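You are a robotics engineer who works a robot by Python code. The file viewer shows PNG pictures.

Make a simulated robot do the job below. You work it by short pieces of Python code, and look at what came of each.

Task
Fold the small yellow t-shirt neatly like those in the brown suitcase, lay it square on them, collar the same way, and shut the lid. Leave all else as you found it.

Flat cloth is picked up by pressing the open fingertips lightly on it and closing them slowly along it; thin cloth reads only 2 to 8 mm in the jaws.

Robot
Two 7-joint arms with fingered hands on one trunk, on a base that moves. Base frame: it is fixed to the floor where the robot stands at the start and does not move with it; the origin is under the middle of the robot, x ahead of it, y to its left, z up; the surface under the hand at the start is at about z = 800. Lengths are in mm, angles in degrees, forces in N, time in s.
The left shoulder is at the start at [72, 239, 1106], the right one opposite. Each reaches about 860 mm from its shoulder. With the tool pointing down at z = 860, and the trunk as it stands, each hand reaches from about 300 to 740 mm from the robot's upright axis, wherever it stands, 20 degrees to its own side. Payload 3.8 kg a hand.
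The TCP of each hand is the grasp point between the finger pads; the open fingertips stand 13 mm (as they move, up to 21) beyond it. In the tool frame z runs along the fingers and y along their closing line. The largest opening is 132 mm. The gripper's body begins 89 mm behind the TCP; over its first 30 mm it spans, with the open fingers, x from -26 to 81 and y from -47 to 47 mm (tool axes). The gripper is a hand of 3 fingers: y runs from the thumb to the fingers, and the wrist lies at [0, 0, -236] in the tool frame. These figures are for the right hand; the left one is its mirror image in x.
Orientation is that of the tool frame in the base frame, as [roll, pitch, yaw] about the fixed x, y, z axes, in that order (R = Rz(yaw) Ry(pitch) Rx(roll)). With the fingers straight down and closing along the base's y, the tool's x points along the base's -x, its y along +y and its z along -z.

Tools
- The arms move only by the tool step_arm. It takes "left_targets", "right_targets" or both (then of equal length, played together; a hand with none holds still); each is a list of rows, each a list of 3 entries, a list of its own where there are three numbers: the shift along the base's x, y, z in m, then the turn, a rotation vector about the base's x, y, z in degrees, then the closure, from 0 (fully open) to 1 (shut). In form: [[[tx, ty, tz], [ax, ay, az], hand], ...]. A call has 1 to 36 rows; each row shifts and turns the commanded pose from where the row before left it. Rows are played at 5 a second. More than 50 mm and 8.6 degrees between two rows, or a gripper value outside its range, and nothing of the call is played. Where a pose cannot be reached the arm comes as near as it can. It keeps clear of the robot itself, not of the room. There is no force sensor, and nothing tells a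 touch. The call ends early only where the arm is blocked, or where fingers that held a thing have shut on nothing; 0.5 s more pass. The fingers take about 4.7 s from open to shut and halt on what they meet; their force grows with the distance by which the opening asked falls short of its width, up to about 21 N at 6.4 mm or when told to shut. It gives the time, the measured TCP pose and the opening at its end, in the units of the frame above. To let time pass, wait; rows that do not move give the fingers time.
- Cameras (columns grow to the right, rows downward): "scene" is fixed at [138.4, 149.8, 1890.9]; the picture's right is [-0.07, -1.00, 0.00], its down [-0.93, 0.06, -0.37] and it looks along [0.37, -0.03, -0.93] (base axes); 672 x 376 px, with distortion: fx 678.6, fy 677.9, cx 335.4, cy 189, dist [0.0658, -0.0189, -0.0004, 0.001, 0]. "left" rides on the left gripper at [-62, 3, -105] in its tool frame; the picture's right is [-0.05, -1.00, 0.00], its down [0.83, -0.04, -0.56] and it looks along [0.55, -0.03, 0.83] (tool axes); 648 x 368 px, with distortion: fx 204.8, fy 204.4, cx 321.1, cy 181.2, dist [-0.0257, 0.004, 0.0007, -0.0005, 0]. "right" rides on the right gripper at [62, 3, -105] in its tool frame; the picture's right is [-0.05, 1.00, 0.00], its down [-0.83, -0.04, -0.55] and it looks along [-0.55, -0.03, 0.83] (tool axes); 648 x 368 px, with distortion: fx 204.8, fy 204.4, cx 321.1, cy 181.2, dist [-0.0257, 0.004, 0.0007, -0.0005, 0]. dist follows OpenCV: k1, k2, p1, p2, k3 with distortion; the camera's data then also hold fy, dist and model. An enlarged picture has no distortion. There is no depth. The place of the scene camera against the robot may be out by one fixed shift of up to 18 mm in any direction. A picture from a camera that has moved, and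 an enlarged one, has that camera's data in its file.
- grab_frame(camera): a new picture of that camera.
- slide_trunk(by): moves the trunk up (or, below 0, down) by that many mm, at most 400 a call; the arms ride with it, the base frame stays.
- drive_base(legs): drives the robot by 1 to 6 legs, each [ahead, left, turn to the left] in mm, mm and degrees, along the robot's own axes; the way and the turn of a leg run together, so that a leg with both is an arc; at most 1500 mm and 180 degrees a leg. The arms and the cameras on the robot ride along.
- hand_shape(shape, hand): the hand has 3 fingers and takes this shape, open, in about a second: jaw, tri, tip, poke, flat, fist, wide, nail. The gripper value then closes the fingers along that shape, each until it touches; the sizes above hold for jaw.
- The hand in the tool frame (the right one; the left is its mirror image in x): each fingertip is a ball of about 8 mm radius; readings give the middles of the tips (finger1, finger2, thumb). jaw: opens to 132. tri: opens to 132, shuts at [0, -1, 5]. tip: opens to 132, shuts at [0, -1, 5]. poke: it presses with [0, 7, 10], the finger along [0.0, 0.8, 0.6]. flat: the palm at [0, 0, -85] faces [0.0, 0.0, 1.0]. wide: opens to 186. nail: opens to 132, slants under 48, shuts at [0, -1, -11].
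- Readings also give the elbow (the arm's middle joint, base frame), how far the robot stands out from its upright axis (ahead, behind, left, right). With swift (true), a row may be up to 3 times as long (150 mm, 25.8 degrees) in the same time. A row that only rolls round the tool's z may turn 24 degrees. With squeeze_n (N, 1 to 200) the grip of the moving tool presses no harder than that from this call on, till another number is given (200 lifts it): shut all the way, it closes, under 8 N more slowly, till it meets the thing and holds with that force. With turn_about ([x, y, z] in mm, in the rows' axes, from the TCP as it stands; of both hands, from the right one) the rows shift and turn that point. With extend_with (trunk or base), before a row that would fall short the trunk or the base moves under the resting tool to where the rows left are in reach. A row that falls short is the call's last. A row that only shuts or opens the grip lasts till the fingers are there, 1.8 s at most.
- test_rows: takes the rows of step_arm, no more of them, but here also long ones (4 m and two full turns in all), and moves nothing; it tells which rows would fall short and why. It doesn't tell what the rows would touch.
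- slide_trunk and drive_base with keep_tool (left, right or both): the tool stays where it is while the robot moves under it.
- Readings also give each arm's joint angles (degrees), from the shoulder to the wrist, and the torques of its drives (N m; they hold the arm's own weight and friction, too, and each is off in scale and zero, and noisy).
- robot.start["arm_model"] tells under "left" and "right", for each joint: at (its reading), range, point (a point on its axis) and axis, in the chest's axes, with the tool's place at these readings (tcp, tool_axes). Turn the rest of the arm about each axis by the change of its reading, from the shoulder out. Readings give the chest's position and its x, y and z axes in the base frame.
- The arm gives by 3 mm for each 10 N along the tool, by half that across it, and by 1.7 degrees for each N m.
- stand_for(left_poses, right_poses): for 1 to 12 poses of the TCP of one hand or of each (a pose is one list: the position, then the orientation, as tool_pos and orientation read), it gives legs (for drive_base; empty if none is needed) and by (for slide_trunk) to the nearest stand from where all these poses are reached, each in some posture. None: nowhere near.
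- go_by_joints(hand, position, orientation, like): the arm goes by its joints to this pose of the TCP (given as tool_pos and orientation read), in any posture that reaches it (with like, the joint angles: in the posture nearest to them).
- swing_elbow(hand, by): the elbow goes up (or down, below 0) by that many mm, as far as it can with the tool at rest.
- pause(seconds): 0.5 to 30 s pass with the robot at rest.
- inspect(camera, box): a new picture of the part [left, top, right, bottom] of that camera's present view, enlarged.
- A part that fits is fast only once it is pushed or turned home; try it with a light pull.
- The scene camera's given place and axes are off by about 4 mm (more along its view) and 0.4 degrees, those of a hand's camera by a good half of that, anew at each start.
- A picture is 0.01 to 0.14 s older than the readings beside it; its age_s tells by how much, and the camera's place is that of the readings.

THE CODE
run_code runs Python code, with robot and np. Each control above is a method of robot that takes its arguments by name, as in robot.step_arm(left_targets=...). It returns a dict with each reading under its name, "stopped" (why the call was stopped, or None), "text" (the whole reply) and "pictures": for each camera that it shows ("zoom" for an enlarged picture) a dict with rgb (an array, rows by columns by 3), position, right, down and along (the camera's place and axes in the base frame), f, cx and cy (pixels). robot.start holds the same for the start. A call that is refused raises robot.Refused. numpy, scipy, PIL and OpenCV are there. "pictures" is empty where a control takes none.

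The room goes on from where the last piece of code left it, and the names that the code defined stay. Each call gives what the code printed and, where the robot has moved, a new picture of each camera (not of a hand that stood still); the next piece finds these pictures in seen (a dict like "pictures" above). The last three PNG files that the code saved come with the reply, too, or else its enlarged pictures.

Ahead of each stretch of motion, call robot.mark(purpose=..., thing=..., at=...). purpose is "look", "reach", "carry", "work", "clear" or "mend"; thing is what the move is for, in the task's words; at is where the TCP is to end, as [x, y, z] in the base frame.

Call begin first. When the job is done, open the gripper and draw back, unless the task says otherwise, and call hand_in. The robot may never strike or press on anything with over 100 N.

Request:
begin()

```text
The code runs in /workdir/runs/start0.
time: 0.0
left_tool_pos: [371.2, 318.4, 981.5]
left_orientation: [179.9, 0.4, 179.8]
left_width: 132.0
left_shape: jaw
left_fingertips: [[-12.1, 74.9, 5.2], [12.2, 73.7, 5.1], [0.5, -75.2, 3.0]]
left_joint angles: [71.9, 98.1, -29.0, 127.6, -71.8, 97.5, -36.2]
left_joint torques: [6.57, 7.64, 5.1, -1.7, -0.1, 0.0, -0.06]
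left_elbow: [175.1, 538.9, 1169.0]
right_tool_pos: [501.8, -82.9, 938.5]
right_orientation: [-179.9, 0.0, 179.5]
right_width: 132.0
right_shape: jaw
right_fingertips: [[12.7, 74.0, 5.5], [-12.0, 74.3, 4.6], [-0.1, -75.1, 4.2]]
right_joint angles: [152.4, 42.5, -133.1, 96.6, -43.0, 54.8, 141.6]
right_joint torques: [14.81, 3.23, 3.11, -4.77, -0.02, -0.06, -0.07]
right_elbow: [325.7, -268.0, 1328.9]
trunk travel left (down, up): [-407.0, 74.0]
robot x, y, heading: [-1.6, -0.3, 0.2]
stands out: [550.0, 280.0, 610.0, 340.0]
chest position: [30.7, -0.1, 1109.0]
chest axes: [[0.9219, 0.0, -0.3875], [0.0, 1.0, 0.0], [0.3875, 0.0, 0.9219]]
at 0 s; pictures: scene, right, left
```

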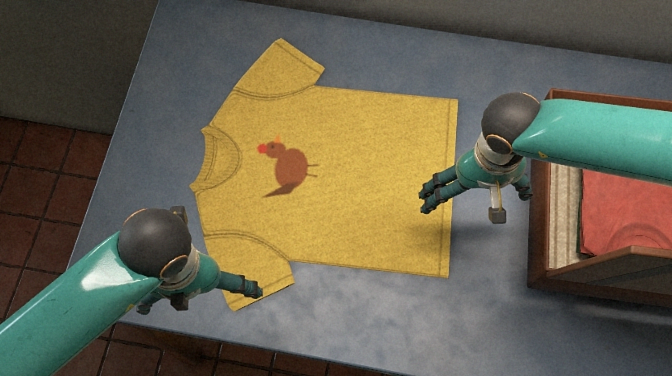

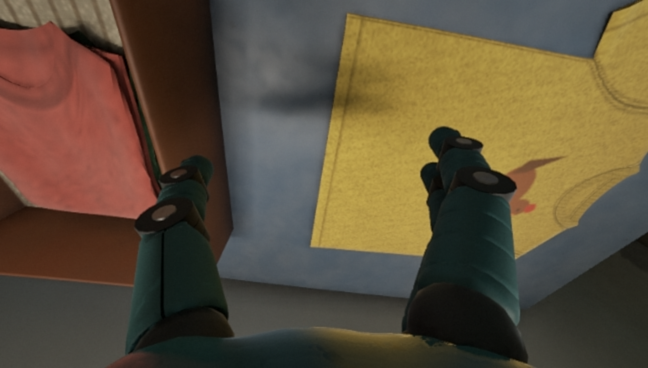

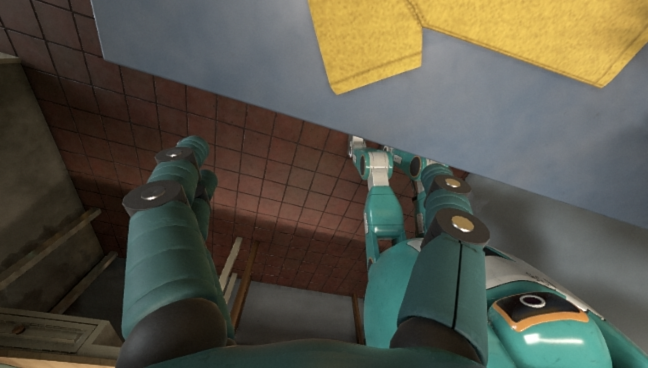

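```python
import numpy as np, cv2
from PIL import Image
print(robot.start.keys())
for k,v in robot.start.items():
    if k not in ('pictures','text'): print(k, v)
for c,p in robot.start['pictures'].items():
    print(c, {k:(v if k!='rgb' else v.shape) for k,v in p.items()})
r=robot.inspect(camera='scene', box=[500,60,672,340])
print(r['text'])
r=robot.inspect(camera='scene', box=[160,20,480,330])
r=robot.inspect(camera='right', box=[0,0,260,300])
```

```text
dict_keys(['stopped', 'text', 'time', 'left_tool_pos', 'left_orientation', 'left_width', 'left_shape', 'left_fingertips', 'left_joint angles', 'left_joint torques', 'left_elbow', 'right_tool_pos', 'right_orientation', 'right_width', 'right_shape', 'right_fingertips', 'right_joint angles', 'right_joint torques', 'right_elbow', 'trunk travel left (down, up)', 'robot x, y, heading', 'stands out', 'chest position', 'chest axes', 'pictures', 'arm_model'])
stopped None
time 0.0
left_tool_pos [371.2, 318.4, 981.5]
left_orientation [179.9, 0.4, 179.8]
left_width 132.0
left_shape jaw
left_fingertips [[-12.1, 74.9, 5.2], [12.2, 73.7, 5.1], [0.5, -75.2, 3.0]]
left_joint angles [71.9, 98.1, -29.0, 127.6, -71.8, 97.5, -36.2]
left_joint torques [6.57, 7.64, 5.1, -1.7, -0.1, 0.0, -0.06]
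left_elbow [175.1, 538.9, 1169.0]
right_tool_pos [501.8, -82.9, 938.5]
right_orientation [-179.9, 0.0, 179.5]
right_width 132.0
right_shape jaw
right_fingertips [[12.7, 74.0, 5.5], [-12.0, 74.3, 4.6], [-0.1, -75.1, 4.2]]
right_joint angles [152.4, 42.5, -133.1, 96.6, -43.0, 54.8, 141.6]
right_joint torques [14.81, 3.23, 3.11, -4.77, -0.02, -0.06, -0.07]
right_elbow [325.7, -268.0, 1328.9]
trunk travel left (down, up) [-407.0, 74.0]
robot x, y, heading [-1.6, -0.3, 0.2]
stands out [550.0, 280.0, 610.0, 340.0]
chest position [30.7, -0.1, 1109.0]
chest axes [[0.9219, 0.0, -0.3875], [0.0, 1.0, 0.0], [0.3875, 0.0, 0.9219]]
arm_model {'left': {'at': [71.93, 98.09, -29.04, 127.6, -71.82, 97.52, -36.23], 'range': [[-66.0, 170.0], [-23.0, 147.0], [-147.0, 147.0], [2.0, 144.0], [-164.0, 164.0], [-115.0, 115.0], [-172.0, 172.0]], 'point': [[20.0, 173.9, 0.0], [39.4, 238.7, 13.4], [53.9, 331.4, 37.1], [109.3, 539.4, 111.0], [172.1, 480.5, 161.4], [270.1, 318.2, 232.0], [291.8, 318.2, 181.5]], 'axis': [[0.0, -0.9553, -0.2955], [0.3103, -0.2809, 0.9082], [-0.1503, -0.9578, -0.245], [0.6701, 0.0835, -0.7376], [-0.4843, 0.8022, -0.3491], [0.7435, 0.5877, 0.319], [-0.3937, -0.0009, 0.9192]], 'slides': [False, False, False, False, False, False, False], 'tcp': [363.2, 318.4, 14.8], 'tool_axes': [[-0.9192, 0.0041, -0.3937], [0.0035, 1.0, 0.0024], [0.3937, 0.0009, -0.9192]]}, 'right': {'at': [152.43, 42.47, -133.1, 96.6, -42.95, 54.8, 141.57], 'range': [[-66.0, 170.0], [-23.0, 147.0], [-147.0, 147.0], [2.0, 144.0], [-164.0, 164.0], [-115.0, 115.0], [-172.0, 172.0]], 'point': [[20.0, -173.9, 0.0], [29.4, -231.5, 36.8], [69.9, -248.1, 123.0], [186.5, -268.4, 317.4], [267.8, -210.9, 311.0], [408.8, -82.5, 243.4], [430.1, -82.6, 192.7]], 'axis': [[0.0, -0.9553, 0.2955], [0.8865, -0.1368, -0.4421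], [0.4185, -0.1712, 0.892], [-0.5121, 0.7666, 0.3874], [0.697, 0.6345, -0.3341], [-0.7169, 0.6285, -0.302], [0.3868, -0.0019, -0.9222]], 'slides': [False, False, False, False, False, False, False], 'tcp': [500.2, -83.0, 25.5], 'tool_axes': [[-0.9221, 0.0088, -0.3868], [0.0088, 1.0, 0.0016], [0.3868, -0.0019, -0.9222]]}}
scene {'position': array([ 138.4,  149.8, 1890.9]), 'right': array([-0.0675, -0.9977,  0.    ]), 'down': array([-0.9264,  0.0626, -0.3714]), 'along': array([ 0.3706, -0.0251, -0.9285]), 'f': 678.6, 'cx': 335.4, 'cy': 189.0, 'fy': 677.9, 'dist': array([ 0.0658, -0.0189, -0.0004,  0.001 ,  0.    ]), 'model': 'radial', 'age_s': 0.016, 'rgb': (376, 672, 3)}
right {'position': array([ 440.3,  -78.4, 1042.3]), 'right': array([ 6.130e-02,  9.982e-01, -9.000e-04]), 'down': array([ 0.8311, -0.0506,  0.5538]), 'along': array([ 0.5528, -0.0346, -0.8326]), 'f': 204.8, 'cx': 321.1, 'cy': 181.2, 'fy': 204.4, 'dist': array([-0.0257,  0.004 ,  0.0007, -0.0005,  0.    ]), 'model': 'radial', 'age_s': 0.035, 'rgb': (368, 648, 3)}
left {'position': array([ 432.4,  320.9, 1087. ]), 'right': array([ 0.0474, -0.9989, -0.0018]), 'down': array([-0.834 , -0.0407,  0.5503]), 'along': array([-0.5498, -0.0245, -0.835 ]), 'f': 204.8, 'cx': 321.1, 'cy': 181.2, 'fy': 204.4, 'dist': array([-0.0257,  0.004 ,  0.0007, -0.0005,  0.    ]), 'model': 'radial', 'age_s': 0.031, 'rgb': (368, 648, 3)}
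1.36 times; it has an f, cx and cy of its own
at 0 s; pictures: 002_zoom.png, 003_zoom.png, 004_zoom.png
```

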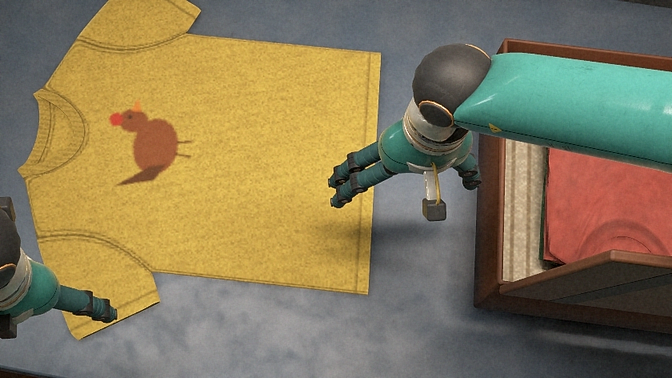

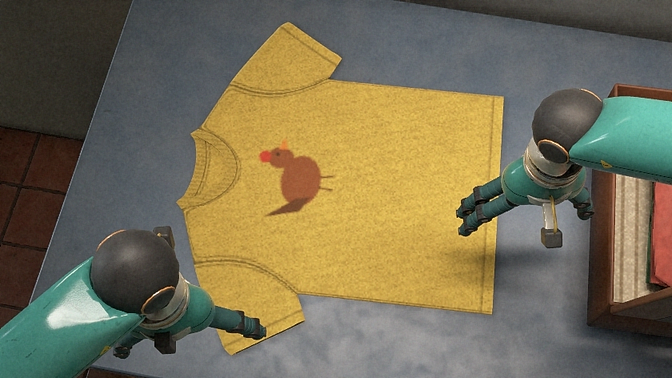

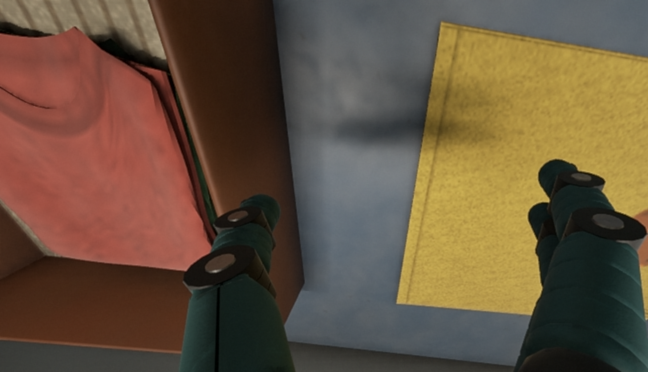

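```python
r=robot.inspect(camera='scene', box=[520,200,672,320]); z1=r['pictures']['zoom']
r=robot.inspect(camera='scene', box=[520,80,672,200]); z2=r['pictures']['zoom']
r=robot.inspect(camera='right', box=[0,0,240,150]); z3=r['pictures']['zoom']
```

```text
at 0 s; pictures: 005_zoom.png, 006_zoom.png, 007_zoom.png
```

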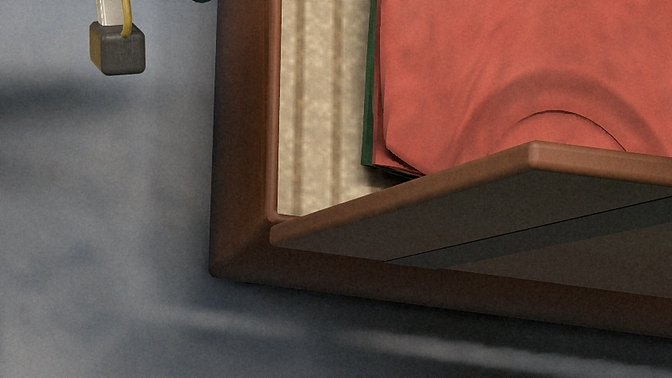

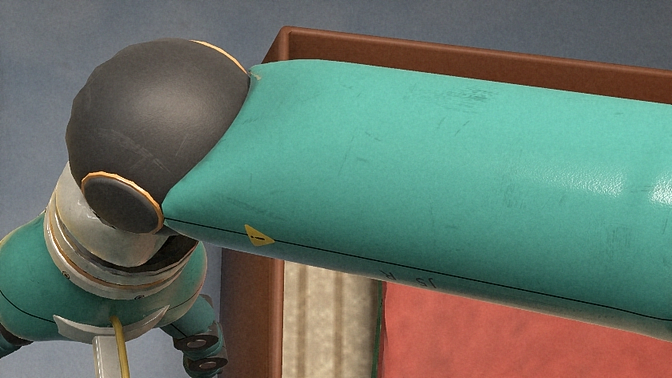

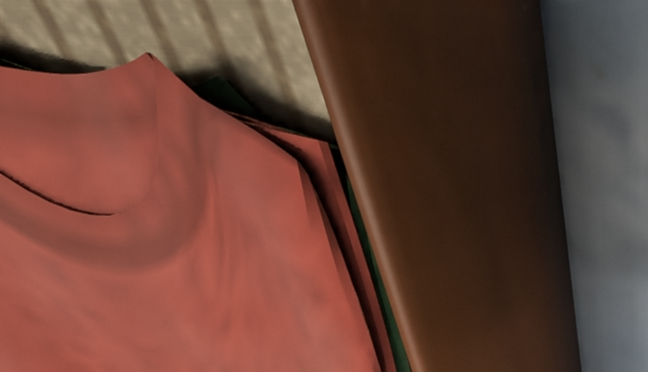

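```python
from scipy.spatial.transform import Rotation as Rot
np.set_printoptions(precision=1, suppress=True, linewidth=160)
def Kd(p):
    K=np.array([[p['f'],0,p['cx']],[0,p.get('fy',p['f']),p['cy']],[0,0,1.]])
    d=np.array(p['dist'],float) if 'dist' in p and p['dist'] is not None else np.zeros(5)
    return K,d
def ray(p,uv):
    K,d=Kd(p)
    n=cv2.undistortPointsIter(np.array([[uv]],float),K,d,None,None,(cv2.TERM_CRITERIA_COUNT|cv2.TERM_CRITERIA_EPS,50,1e-9))[0,0]
    v=n[0]*np.array(p['right'])+n[1]*np.array(p['down'])+np.array(p['along'])
    return np.array(p['position'],float), v/np.linalg.norm(v)
def onz(p,uv,z):
    o,v=ray(p,uv); return o+v*(z-o[2])/v[2]
def proj(p,X):
    X=np.atleast_2d(np.array(X,float))-np.array(p['position'])
    R=np.array([p['right'],p['down'],p['along']])
    c=X@R.T
    K,d=Kd(p)
    return cv2.projectPoints(c.reshape(-1,1,3),np.zeros(3),np.zeros(3),K,d)[0].reshape(-1,2)
def tri(*obs):
    A=np.zeros((3,3));b=np.zeros(3);rs=[]
    for p,uv in obs:
        o,v=ray(p,uv);M=np.eye(3)-np.outer(v,v);A+=M;b+=M@o;rs.append((o,v))
    X=np.linalg.solve(A,b)
    return X,[round(float(np.linalg.norm(np.cross(X-o,v))),1) for o,v in rs]
def ortho(p,z,x0,x1,y0,y1,s=2.0,grid=50,name=None):
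    # top view; up = +x, left = +y
    H=int((x1-x0)*s);W=int((y1-y0)*s)
    xs=x1-(np.arange(H)+.5)/s; ys=y1-(np.arange(W)+.5)/s
    X,Y=np.meshgrid(xs,ys,indexing='ij')
    P=np.stack([X,Y,np.full_like(X,z)],-1).reshape(-1,3)
    c=(P-np.array(p['position']))@np.array([p['right'],p['down'],p['along']]).T
    K,d=Kd(p)
    a=c[:,0]/c[:,2];b=c[:,1]/c[:,2];r2=a*a+b*b
    k=1+d[0]*r2+d[1]*r2*r2+d[4]*r2**3
    u=a*k+2*d[2]*a*b+d[3]*(r2+2*a*a);v=b*k+d[2]*(r2+2*b*b)+2*d[3]*a*b
    u=K[0,0]*u+K[0,2];v=K[1,1]*v+K[1,2]
    bad=(c[:,2]<=0)|(r2>6); u[bad]=-10
    im=cv2.remap(np.ascontiguousarray(p['rgb']),u.reshape(H,W).astype('f'),v.reshape(H,W).astype('f'),cv2.INTER_CUBIC)
    if grid:
        ov=im.copy()
        for x in range(int(np.ceil(x0/grid))*grid,int(x1)+1,grid):
            r=int((x1-x)*s);cv2.line(ov,(0,r),(W,r),(255,255,255),1);cv2.putText(im,str(x),(2,r-2),0,0.4,(255,255,255),1);cv2.putText(ov,str(x),(2,r-2),0,0.4,(255,255,255),1)
        for y in range(int(np.ceil(y0/grid))*grid,int(y1)+1,grid):
            cc=int((y1-y)*s);cv2.line(ov,(cc,0),(cc,H),(255,255,255),1);cv2.putText(im,str(y),(cc+2,12),0,0.4,(255,255,255),1);cv2.putText(ov,str(y),(cc+2,12),0,0.4,(255,255,255),1)
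        im=cv2.addWeighted(im,.7,ov,.3,0)
    if name: Image.fromarray(im).save(name)
    return im
S0=robot.start['pictures']['scene'];R0=robot.start['pictures']['right'];L0=robot.start['pictures']['left']
print('hem near',tri((S0,(448.5,277.5)),(R0,(348,13)),(L0,(603,87))))
print('hem far',tri((S0,(458,99)),(R0,(311,246))))
print('near armpit',tri((S0,(290,261)),(R0,(594,58)),(L0,(423,27))))
print('near cuff low',tri((S0,(294,283)),(R0,(612,12)),(L0,(422,66))))
print('near cuff top',tri((S0,(233,311)),(L0,(335,95))))
print('table corner',tri((S0,(46,305)),(L0,(104,60))))
ortho(S0,800,250,900,-450,550,s=1.3,name='o1.png')
```

```text
hem near (array([410.7, -53.7, 797.9]), [5.1, 4.5, 1.7])
hem far (array([ 731.4, -113.4,  807.1]), [0.8, 0.8])
near armpit (array([458.3, 205.6, 796.9]), [6.9, 5.9, 1.0])
near cuff low (array([419.9, 197.8, 798. ]), [6.7, 6.1, 2.5])
near cuff top (array([377.4, 300.4, 784.6]), [1.0, 1.0])
table corner (array([408.9, 603.3, 784.3]), [0.0, 0.0])
at 0 s; pictures: o1.png
```

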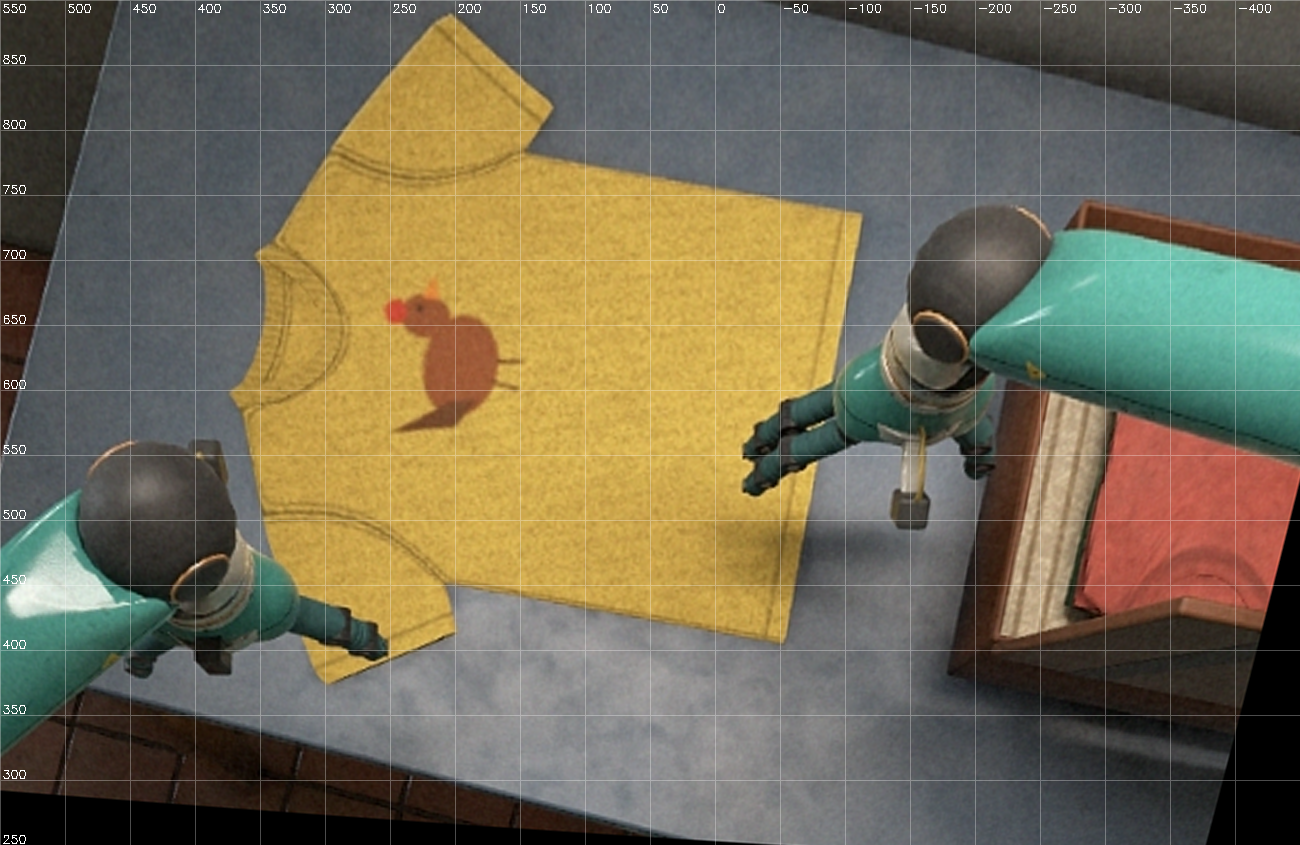

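```python
print('red shoulder corner',tri((z1,(385,148)),(z3,(298,163))))
print('red under corner',tri((z1,(374,163)),(z3,(328,142))))
a=ortho(R0,835,350,750,-560,-130,s=2,name=None)
b=ortho(S0,835,350,750,-560,-130,s=2,name=None)
Image.fromarray(np.hstack([a,b])).save('o2.png')
r=robot.inspect(camera='scene', box=[180,115,280,200]); Image.fromarray(r['pictures']['zoom']['rgb']).save('z4.png')
r=robot.inspect(camera='left', box=[280,100,648,368]); Image.fromarray(r['pictures']['zoom']['rgb']).save('z5.png')
```

```text
red shoulder corner (array([ 437.7, -274.8,  826.4]), [3.0, 3.0])
red under corner (array([ 432.6, -272.4,  811.8]), [1.6, 1.6])
at 0 s; pictures: o2.png, z4.png, z5.png
```

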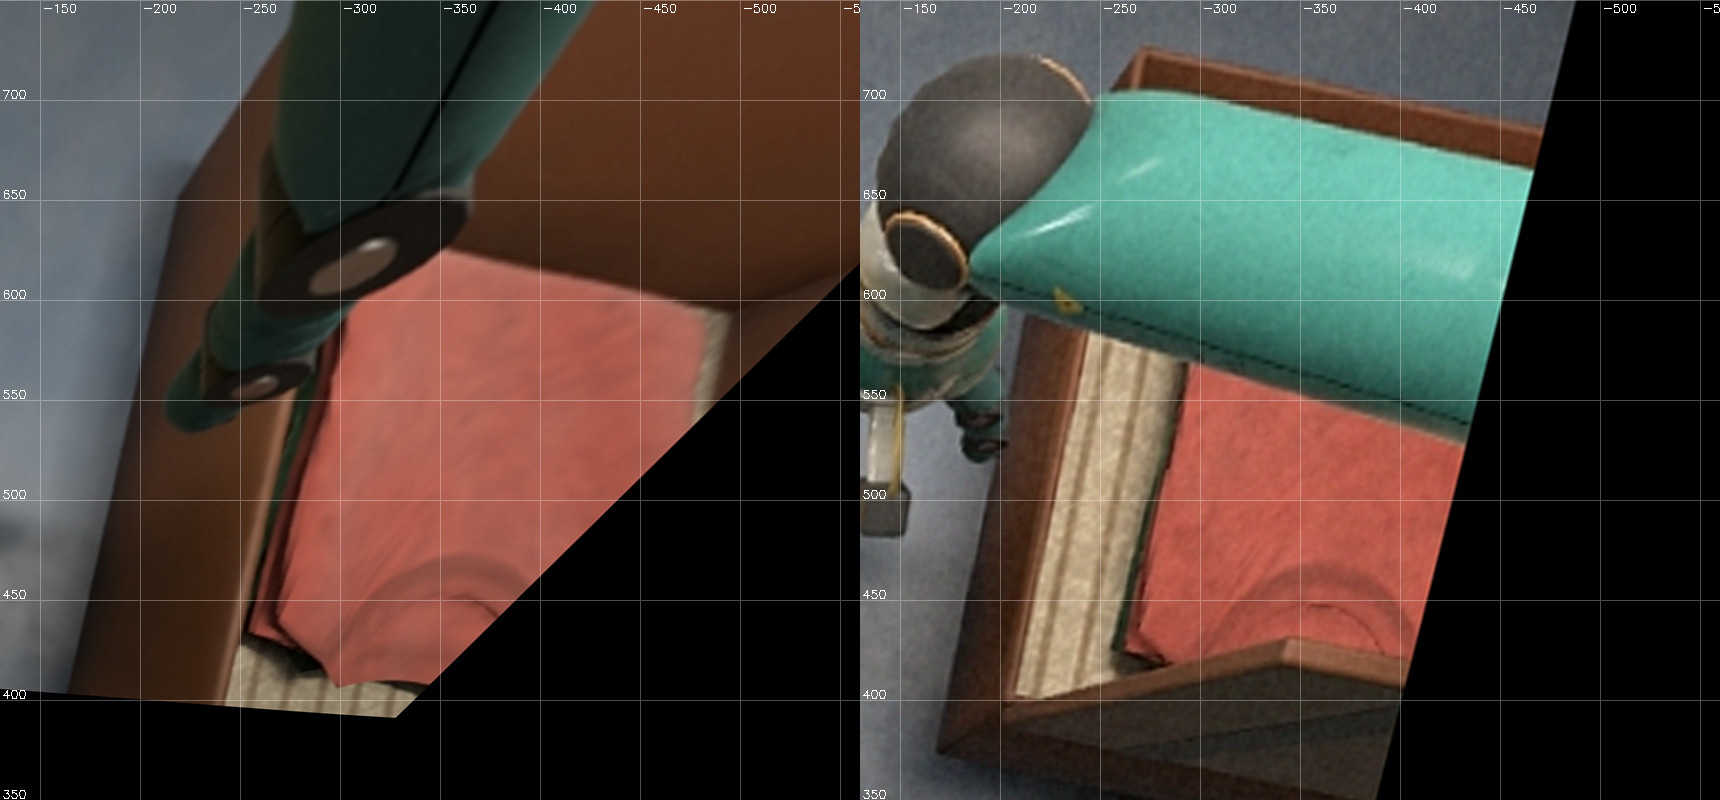

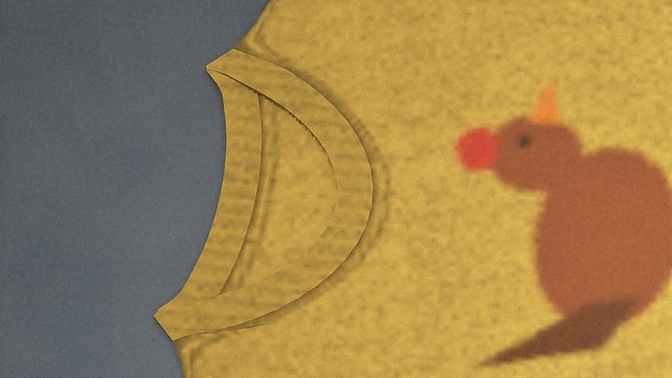

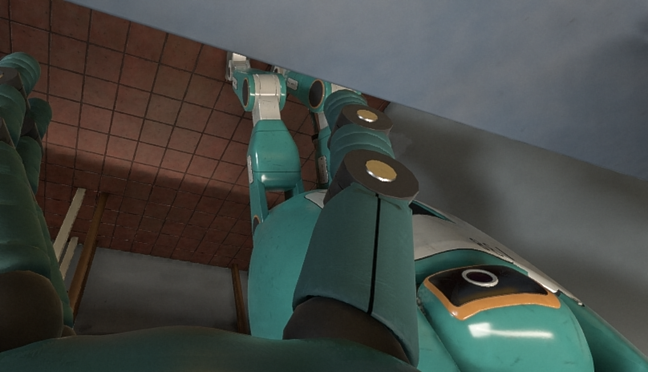

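```python
def RofO(o): return Rot.from_euler('xyz',o,degrees=True).as_matrix()
def tips(r,h):
    R=RofO(r[h+'_orientation']);return np.array(r[h+'_tool_pos'])+np.array(r[h+'_fingertips'])@R.T
st=robot.start
def zoom(cam,box):
    return robot.inspect(camera=cam,box=box)['pictures']['zoom']
def draw(p,pts,name=None,col=(255,0,0),im=None,rad=3):
    im=np.ascontiguousarray(p['rgb']).copy() if im is None else im
    for q in proj(p,pts):
        if np.all(np.abs(q)<5000): cv2.circle(im,(int(round(q[0])),int(round(q[1]))),rad,col,1)
    if name: Image.fromarray(im).save(name)
    return im
za=zoom('scene',[405,160,545,230]); zb=zoom('scene',[125,255,275,330])
Image.fromarray(np.vstack([draw(za,tips(st,'right')),draw(zb,tips(st,'left'))])).save('t.png')
def ymask(rgb):
    h=cv2.cvtColor(np.ascontiguousarray(rgb),cv2.COLOR_RGB2HSV)
    return ((h[...,0]>15)&(h[...,0]<35)&(h[...,1]>110)&(h[...,2]>60)).astype(np.uint8)
a=ortho(S0,798,330,920,-150,420,s=1.5,grid=0); b=ortho(R0,798,330,920,-150,420,s=1.5,grid=0); c=ortho(L0,798,330,920,-150,420,s=1.5,grid=0)
im=a.copy()
for src,col in((b,(255,0,0)),(c,(0,0,255))):
    cs,_=cv2.findContours(ymask(src),cv2.RETR_EXTERNAL,cv2.CHAIN_APPROX_NONE)
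    cv2.drawContours(im,[k for k in cs if len(k)>100],-1,col,1)
Image.fromarray(im).save('o3.png')
print('case bottom near-left',onz(z1,(209,274),798))
print('case bottom far-left',onz(R0,(232,232),798))
print('case top far-left',[onz(z2,(283,27),z) for z in (870,890,910)])
print('case top near-left',[onz(z1,(268,222),z) for z in (870,890,910)])
print('lid corner',[onz(z1,(530,150),z) for z in (1150,1180,1210)])
print('table edge',onz(S0,(115,321),798),onz(S0,(345,375),798),onz(L0,(104,60),798),onz(L0,(647,229),798))
```

```text
case bottom near-left [ 381.7 -179.5  798. ]
case bottom far-left [ 698.6 -248.7  798. ]
case top far-left [array([ 705.7, -257.2,  870. ]), array([ 694.5, -249.3,  890. ]), array([ 683.4, -241.3,  910. ])]
case top near-left [array([ 389.3, -191. ,  870. ]), array([ 384.4, -184.3,  890. ]), array([ 379.5, -177.7,  910. ])]
lid corner [array([ 340.5, -196.3, 1150. ]), array([ 332.3, -182.2, 1180. ]), array([ 324.1, -168.2, 1210. ])]
table edge [371.5 486.9 798. ] [262.1 126.5 798. ] [410.  590.5 798. ] [ 156.5 -374.2  798. ]
at 0 s; pictures: t.png, o3.png
```

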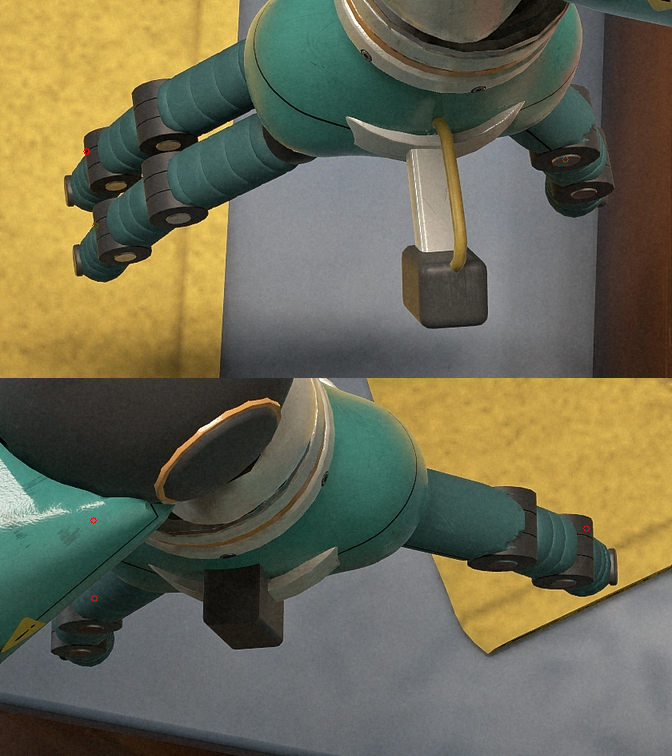

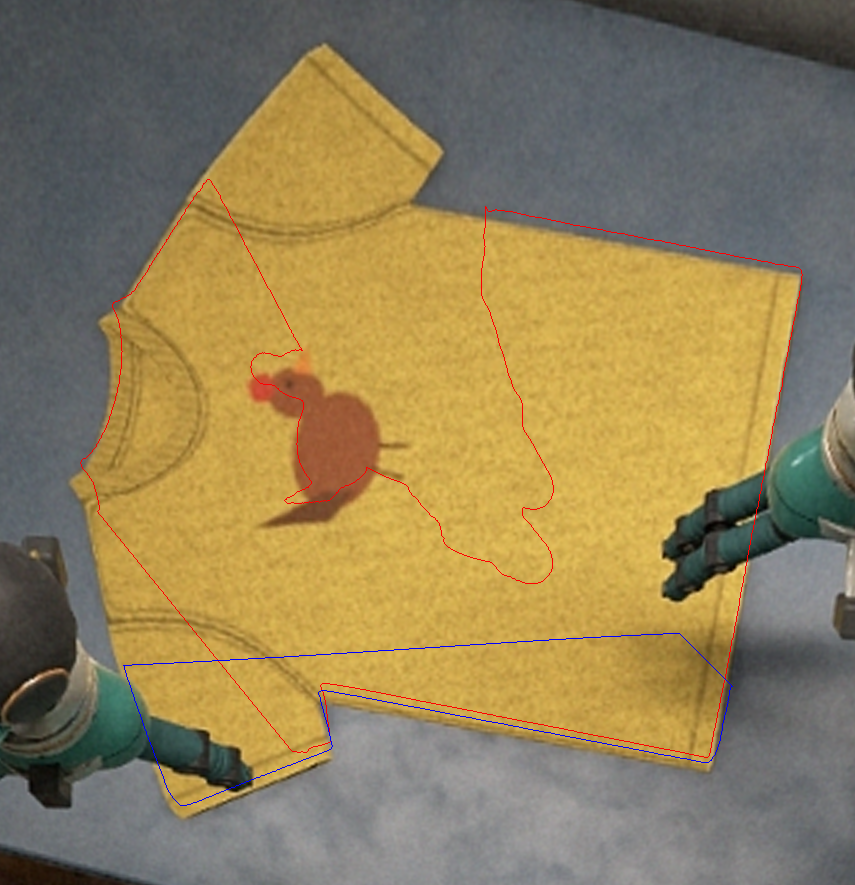

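```python
O=np.array([571,-83.5,0]);U=np.array([0.175,0.985,0]);U/=np.linalg.norm(U);V=np.array([U[1],-U[0],0]);Z=np.array([0,0,1.])
def P(u,v,z): return O+u*U+v*V+z*Z
Rdown=np.stack([-U,-V,-Z],1)
def eul(R): return Rot.from_matrix(R).as_euler('xyz',degrees=True)
def pose(p,R): return [float(x) for x in list(p)+list(eul(R))]
print(pose(P(408,88,812),Rdown))
try:
    r=robot.stand_for(left_poses=[pose(P(408,88,812),Rdown)],right_poses=[pose(P(22,88,812),Rdown)]);print(r)
except Exception as e: print(e)
def row1(st,h,p,R,g):
    R0_=RofO(st[h+'_orientation'])
    return [list((p-np.array(st[h+'_tool_pos']))/1000),list(Rot.from_matrix(R@R0_.T).as_rotvec(degrees=True)),g]
r=robot.test_rows(left_targets=[row1(st,'left',P(408,88,812),Rdown,0.6)],right_targets=[row1(st,'right',P(22,88,812),Rdown,0.6)]);print(r)
```

```text
[729.0128587994848, 302.81585063780915, 812.0, -180.0, 0.0, -100.07433273010275]
{'stopped': None, 'text': 'legs: [[225.0, 75.0, 0.0]]\nby: 0.0', 'legs': [[225.0, 75.0, 0.0]], 'by': 0.0, 'pictures': {}}
{'stopped': None, 'text': 'left hand would fall short: row 1 (row 1: the arm is stretched; short by 39.0 mm and 8.0 degrees; no clear posture reaches the last pose from here; it does with the base 100.0 mm ahead and 0.0 to the left; it does with the tool turned by [-5.0, -30.0, 0.0] degrees about the base axes; with extend_with the robot looks for a place from which the rows are in reach)\nleft fingertips at the last pose, as now bent (base frame): [[658.0, 328.0, 807.0], [654.0, 304.0, 807.0], [803.0, 290.0, 808.0]]\nright fingertips at the last pose, as now bent (base frame): [[587.0, -76.0, 807.0], [591.0, -52.0, 807.0], [735.0, -90.0, 808.0]]', 'left hand would fall short': 'row 1 (row 1: the arm is stretched; short by 39.0 mm and 8.0 degrees; no clear posture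 reaches the last pose from here; it does with the base 100.0 mm ahead and 0.0 to the left; it does with the tool turned by [-5.0, -30.0, 0.0] degrees about the base axes; with extend_with the robot looks for a place from which the rows are in reach)', 'left fingertips at the last pose, as now bent (base frame)': [[658.0, 328.0, 807.0], [654.0, 304.0, 807.0], [803.0, 290.0, 808.0]], 'right fingertips at the last pose, as now bent (base frame)': [[587.0, -76.0, 807.0], [591.0, -52.0, 807.0], [735.0, -90.0, 808.0]], 'pictures': {}}
at 0 s; pictures: scene
```

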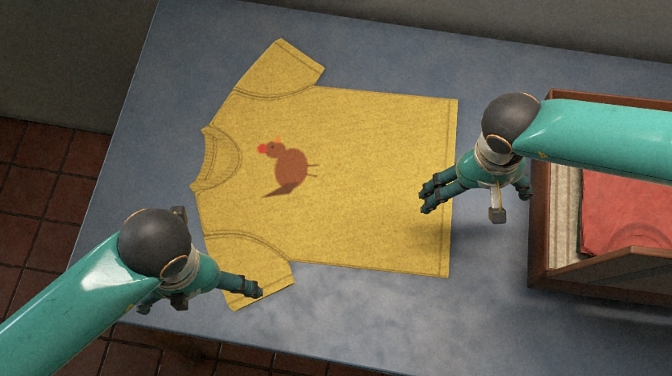

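```python
z_c=zoom('left',[310,20,440,110]); z_h=zoom('right',[300,0,420,70]); z_h2=zoom('left',[540,30,648,100]); z_h3=zoom('right',[270,200,390,268])
Image.fromarray(np.vstack([np.hstack([z_c['rgb'][:368],z_h['rgb'][:368]]),np.hstack([z_h2['rgb'][:368],z_h3['rgb'][:368]])])).save('t2.png')
s_a=zoom('scene',[210,245,322,308]); s_b=zoom('scene',[390,235,502,298]); s_c=zoom('scene',[390,70,502,133]); s_d=zoom('scene',[230,30,342,93])
Image.fromarray(np.vstack([np.hstack([s_a['rgb'],s_b['rgb']]),np.hstack([s_c['rgb'],s_d['rgb']])])).save('t3.png')
print(z_c['rgb'].shape,s_a['rgb'].shape)
```

```text
(372, 648, 3) (378, 672, 3)
at 0 s; pictures: t2.png, t3.png
```

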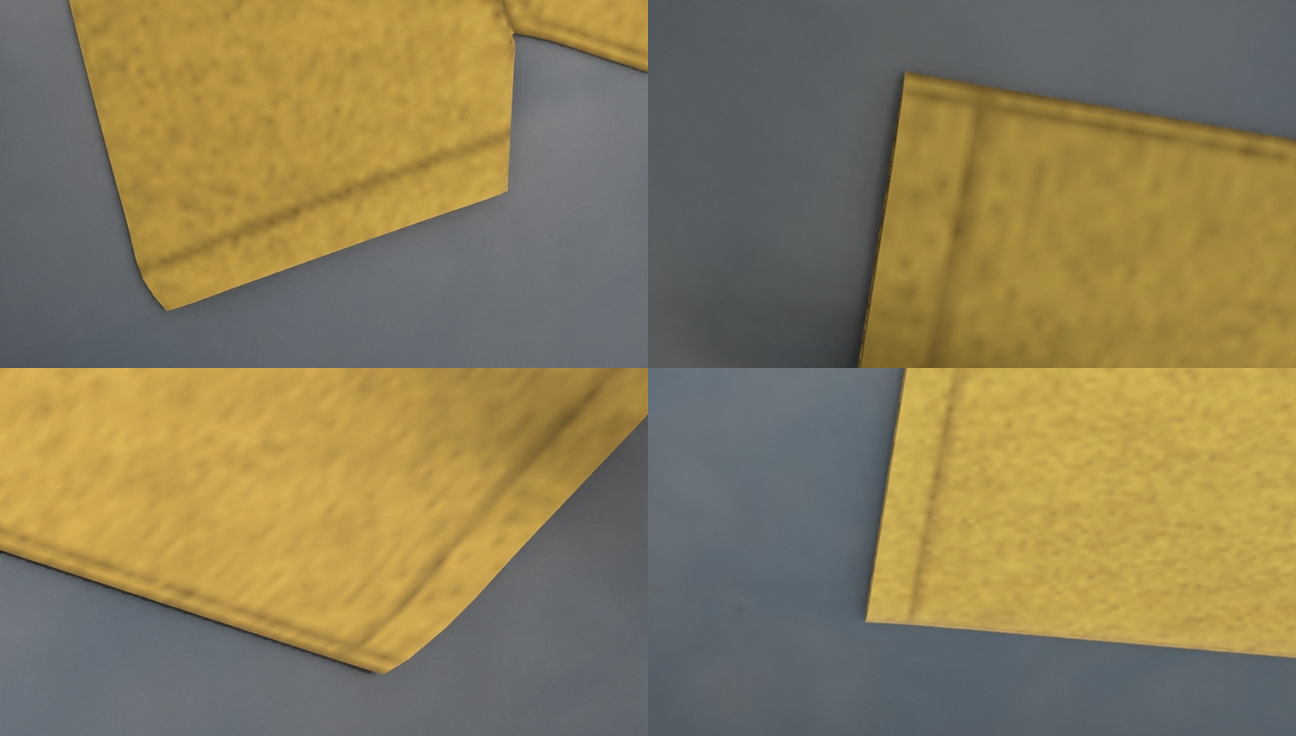

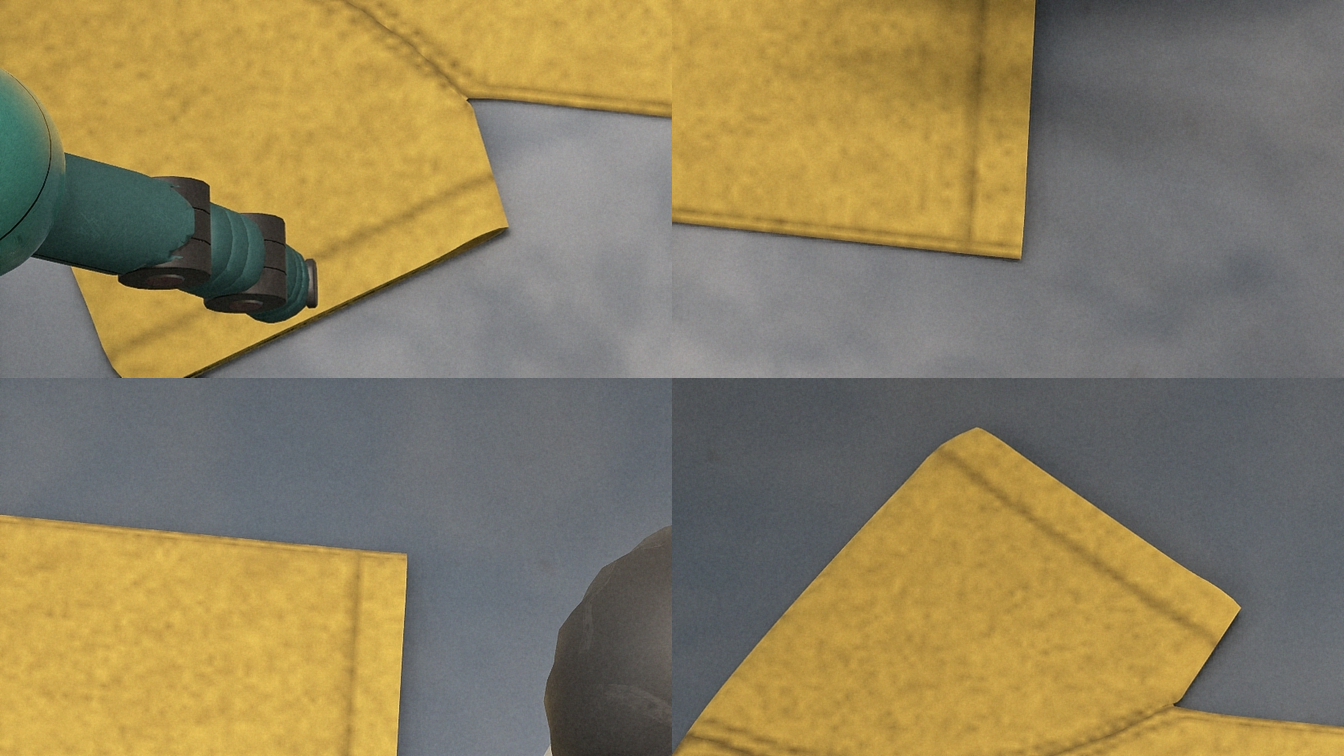

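```python
from scipy.optimize import least_squares
def adj(p,dp,dr):
    q=dict(p);Rr=Rot.from_rotvec(dr,degrees=True).as_matrix()
    q['position']=np.array(p['position'])+dp
    for k in('right','down','along'): q[k]=Rr@np.array(p[k])
    return q
obs={'cufftop':[('l',z_c,(167,310)),('s',zb,(488,654-378))],
 'cufflow':[('l',z_c,(507,191)),('s',s_a,(508,229))],
 'armpit':[('l',z_c,(514,35)),('s',s_a,(468,99))],
 'hemnear':[('l',z_h2,(383,674-368)),('s',s_b,(1021-672,259)),('r',z_h,(905-648,72))],
 'hemfar':[('s',s_c,(407,554-378)),('r',z_h3,(866-648,622-368))]}
tr=tips(st,'right');tl=tips(st,'left')
tipobs=[(za,tr[0],(96,259)),(za,tr[1],(88,189)),(za,tr[2],(572,198)),(zb,tl[2],(594,574-378)),(zb,tl[0],(86,644-378))]
for p,X,uv in tipobs: print(proj(p,X),uv)
names=list(obs)
def res(x):
    cam={'s':(x[0:3],x[3:6]),'l':(x[6:9],x[9:12]),'r':(x[12:15],x[15:18])};zt=x[18];out=[]
    for i,n in enumerate(names):
        X=np.array([x[19+2*i],x[20+2*i],zt])
        for c,p,uv in obs[n]:
            o,v=ray(adj(p,*cam[c]),uv);out+=list(np.cross(X-o,v)/0.8)
    for j,(p,X,uv) in enumerate(tipobs):
        o,v=ray(adj(p,*cam['s']),uv);out+=list(np.cross(X+(cam['r'][0] if j<3 else cam['l'][0])-o,v)/2)
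    out+=list(x[0:3]/10)+list(x[3:6]/0.3)+list(x[6:9]/2.5)+list(x[9:12]/0.3)+list(x[12:15]/2.5)+list(x[15:18]/0.3)
    return np.array(out)
x0=np.r_[np.zeros(18),800,np.array([onz(obs[n][0][1],obs[n][0][2],800)[:2] for n in names]).ravel()]
s=least_squares(res,x0);np.set_printoptions(precision=2);print(s.x,s.cost);print(np.sqrt(np.diag(np.linalg.inv(s.jac.T@s.jac)))[:19])
SC=(s.x[0:3].copy(),s.x[3:6].copy())
def sc(p): return adj(p,*SC)
zt=s.x[18]
pts={'hemnear':(s_b,(349,259)),'hemfar':(s_c,(407,176)),'cufftopN':(zb,(488,276)),'cufflowN':(s_a,(508,229)),'armpitN':(s_a,(468,99)),'cufftopF':(s_d,(305,50)),'cufflowF':(s_d,(568,229)),'armpitF':(s_d,(502,327))}
z4=zoom('scene',[180,115,280,200])
pts.update({'neckF':(z4,(206,67)),'neckN':(z4,(154,316)),'neckbaseF':(z4,(236,48)),'neckbaseN':(z4,(175,340))})
W={k:onz(sc(p),uv,zt) for k,(p,uv) in pts.items()}
O=(W['hemnear']+W['hemfar'])/2;U=(W['neckF']+W['neckN'])/2-O;U/=np.linalg.norm(U);O[2]=0;V=np.array([U[1],-U[0],0])
print(O,U,np.degrees(np.arctan2(U[1],U[0])))
def uv_(X): X=np.array(X)-O; return np.array([X@U,X@V,X[...,2]]).T
for k in W: print(k,W[k],uv_(W[k]))
np.set_printoptions(precision=1)
```

```text
[[ 95.  225.1]] (96, 259)
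[[ 85.9 150.6]] (88, 189)
[[565.1 159. ]] (572, 198)
[[585.7 149.9]] (594, 196)
[[ 93.1 141.7]] (86, 266)
[  26.49    1.11   -9.38    0.08    0.44   -0.71   -1.22   -1.94   -0.71   -0.45   -1.14    0.16   -0.44    1.87    1.29    0.13   -0.16   -0.    806.34
  387.71  294.87  425.93  196.14  462.85  205.39  415.43  -50.45  737.92 -113.49] 57.778144573800134
[4.54 4.59 5.73 0.23 0.24 0.19 1.94 2.12 2.07 0.23 0.24 0.22 1.95 2.13 2.08 0.24 0.2  0.22 2.95]
[576.6  -82.02   0.  ] [0.19 0.98 0.  ] 79.01597684857123
hemnear [415.12 -50.54 806.34] [   0.14 -164.52  806.34]
hemfar [ 738.07 -113.51  806.34] [ -0.14 164.52 806.34]
cufftopN [388.4  294.93 806.34] [ 334.19 -256.57  806.34]
cufflowN [426.62 196.51 806.34] [ 244.85 -200.3   806.34]
armpitN [463.5  205.27 806.34] [ 260.48 -165.76  806.34]
cufftopF [891.66 195.31 806.34] [332.28 256.45 806.34]
cufflowF [821.35 118.89 806.34] [243.87 201.99 806.34]
armpitF [789.02 141.2  806.34] [259.61 166.   806.34]
neckF [713.92 345.26 806.34] [445.62  53.4  806.34]
neckN [609.15 365.97 806.34] [445.99 -53.4  806.34]
neckbaseF [721.37 333.32 806.34] [435.32  62.99 806.34]
neckbaseN [598.62 357.99 806.34] [436.14 -62.22 806.34]
at 0 s; pictures: 023_zoom.png
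```

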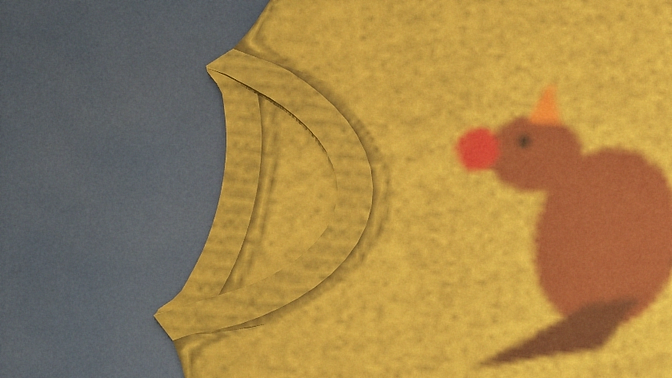

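```python
tipobs[4]=(zb,tl[1],(86,644-378))
s=least_squares(res,x0);np.set_printoptions(precision=2);print(s.x,s.cost);print(np.sqrt(np.diag(np.linalg.inv(s.jac.T@s.jac)))[:19])
SC=(s.x[0:3].copy(),s.x[3:6].copy());zt=s.x[18]
W={k:onz(sc(p),uv,zt) for k,(p,uv) in pts.items()}
O=(W['hemnear']+W['hemfar'])/2;U=(W['neckF']+W['neckN'])/2-O;U/=np.linalg.norm(U);O[2]=0;V=np.array([U[1],-U[0],0])
print(O,U,np.degrees(np.arctan2(U[1],U[0])))
for k in W: print(k,W[k],uv_(W[k]))
np.set_printoptions(precision=1)
for n,X in (('edge',onz(sc(S0),(115,321),800)),('edge',onz(sc(S0),(345,375),800)),('edge',onz(L0,(104,60),800)),('edge',onz(L0,(647,229),800)),('caseNL',onz(sc(z1),(209,274),800)),('caseFL',onz(R0,(232,232),800))): print(n,X,uv_(X))
print(tri((sc(z1),(385,148)),(z3,(298,163))),tri((sc(z1),(374,163)),(z3,(328,142))))
```

```text
[  14.6     0.98   -4.13   -0.01    0.09   -0.26    0.52   -0.83   -0.17   -0.17   -0.39    0.24   -1.43    0.77    0.43    0.     -0.19    0.2   801.84
  384.26  296.5   423.58  196.7   460.95  206.36  414.14  -52.22  742.15 -114.46] 6.636924392968522
[4.54 4.6  5.73 0.23 0.24 0.19 1.94 2.12 2.07 0.22 0.24 0.22 1.95 2.12 2.08 0.24 0.19 0.22 2.94]
[578.28 -83.43   0.  ] [0.18 0.98 0.  ] 79.49278897611092
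hemnear [414.24 -52.63 801.84] [   0.37 -166.91  801.84]
hemfar [ 742.33 -114.24  801.84] [ -0.37 166.91 801.84]
cufftopN [384.34 296.27 801.84] [ 337.97 -259.93  801.84]
cufflowN [423.83 197.17 801.84] [ 247.73 -203.04  801.84]
armpitN [461.09 206.33 801.84] [ 263.53 -168.07  801.84]
cufftopF [895.74 199.76 801.84] [336.34 260.49 801.84]
cufflowF [824.92 121.78 801.84] [246.75 205.07 801.84]
armpitF [791.85 144.13 801.84] [262.69 168.49 801.84]
neckF [713.77 350.04 801.84] [450.91  54.16 801.84]
neckN [607.3  370.03 801.84] [451.15 -54.16 801.84]
neckbaseF [721.44 338.02 801.84] [440.5   63.9  801.84]
neckbaseN [596.69 361.86 801.84] [441.18 -63.11 801.84]
edge [384.5 484.6 800. ] [ 523.2 -294.1  800. ]
edge [274.2 126.8 800. ] [ 151.3 -337.3  800. ]
edge [410.2 588.6 800. ] [ 630.1 -287.9  800. ]
edge [ 158.4 -369.3  800. ] [-357.7 -360.7  800. ]
caseNL [ 391.6 -177.9  800. ] [-126.9 -166.3  800. ]
caseFL [ 696.4 -247.3  800. ] [-139.6  146.1  800. ]
(array([ 440.7, -266.5,  838.6]), [0.6, 0.6]) (array([ 435.6, -263.4,  825.8]), [1.9, 1.9])
at 0 s; pictures: none, as the robot has not moved
```

```python
Rdown=np.stack([-U,-V,-Z],1)
LAST=dict(robot.start)
def show(r,hands=('left','right')):
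    global LAST
    LAST=r
    print('t',r.get('time'),'stopped',r['stopped'],'base',r.get('robot x, y, heading'),'chest',r.get('chest position'),'trunk',r.get('trunk travel left (down, up)'))
    for h in hands:
        print(h,r[h+'_tool_pos'],r[h+'_orientation'],'uv',uv_(r[h+'_tool_pos']),'w',r[h+'_width'],'tips',r[h+'_fingertips'])
        print('   q',r[h+'_joint angles'],'tq',r[h+'_joint torques'],'elbow',r[h+'_elbow'])
def leg_to(x,y,hd):
    x0,y0,h0=LAST['robot x, y, heading'];th=np.radians(hd-h0)
    c,s_=np.cos(np.radians(h0)),np.sin(np.radians(h0))
    d=np.array([[c,s_],[-s_,c]])@np.array([x-x0,y-y0])
    M=np.eye(2) if abs(th)<1e-6 else np.array([[np.sin(th),-(1-np.cos(th))],[1-np.cos(th),np.sin(th)]])/th
    a=np.linalg.solve(M,d);return [float(a[0]),float(a[1]),float(hd-h0)]
b=P(215,-570,0);lg=leg_to(b[0],b[1],-10.5);print(b,lg)
robot.mark(purpose='reach',thing='small yellow t-shirt',at=[float(x) for x in P(22,90,815)])
r=robot.drive_base(legs=[lg]);show(r);print(r['text'][-600:])
for c,p in r['pictures'].items(): print(c,p['position'],p['along'])
```

```text
[ 57.  231.9   0. ] [37.62427394407968, 236.87652363259048, -10.7]
t 2.8 stopped None base [54.7, 225.7, -10.6] chest [89.6, 222.1, 1108.7] trunk [-407.0, 74.0]
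left [482.7, 472.4, 981.9] [179.9, 0.4, 169.2] uv [ 529.1 -195.3  981.9] w 132.0 tips [[-12.1, 74.9, 5.2], [12.2, 73.7, 5.1], [0.5, -75.2, 3.0]]
   q [71.9, 98.1, -29.0, 127.6, -71.8, 97.5, -36.2] tq [7.03, 7.02, 5.2, -1.58, -0.14, 0.08, -0.04] elbow [330.0, 726.1, 1168.9]
right [537.3, 53.8, 938.5] [-179.9, 0.0, 168.9] uv [127.5 -65.3 938.5] w 132.0 tips [[12.7, 74.0, 5.5], [-12.0, 74.3, 4.6], [-0.1, -75.1, 4.2]]
   q [152.4, 42.5, -133.1, 96.6, -43.0, 54.8, 141.6] tq [14.52, 3.25, 3.25, -4.69, -0.02, -0.15, -0.05] elbow [330.9, -95.0, 1329.0]
, 53.8, 938.5]
right_orientation: [-179.9, 0.0, 168.9]
right_width: 132.0
right_shape: jaw
right_fingertips: [[12.7, 74.0, 5.5], [-12.0, 74.3, 4.6], [-0.1, -75.1, 4.2]]
right_joint angles: [152.4, 42.5, -133.1, 96.6, -43.0, 54.8, 141.6]
right_joint torques: [14.52, 3.25, 3.25, -4.69, -0.02, -0.15, -0.05]
right_elbow: [330.9, -95.0, 1329.0]
trunk travel left (down, up): [-407.0, 74.0]
robot x, y, heading: [54.7, 225.7, -10.6]
stands out: [550.0, 280.0, 610.0, 340.0]
chest position: [89.6, 222.1, 1108.7]
chest axes: [[0.9063, -0.1689, -0.3873], [0.1834, 0.983, 0.0005], [0.3807, -0.0715, 0.9219]]
at 3 s; pictures: scene, right, left
```

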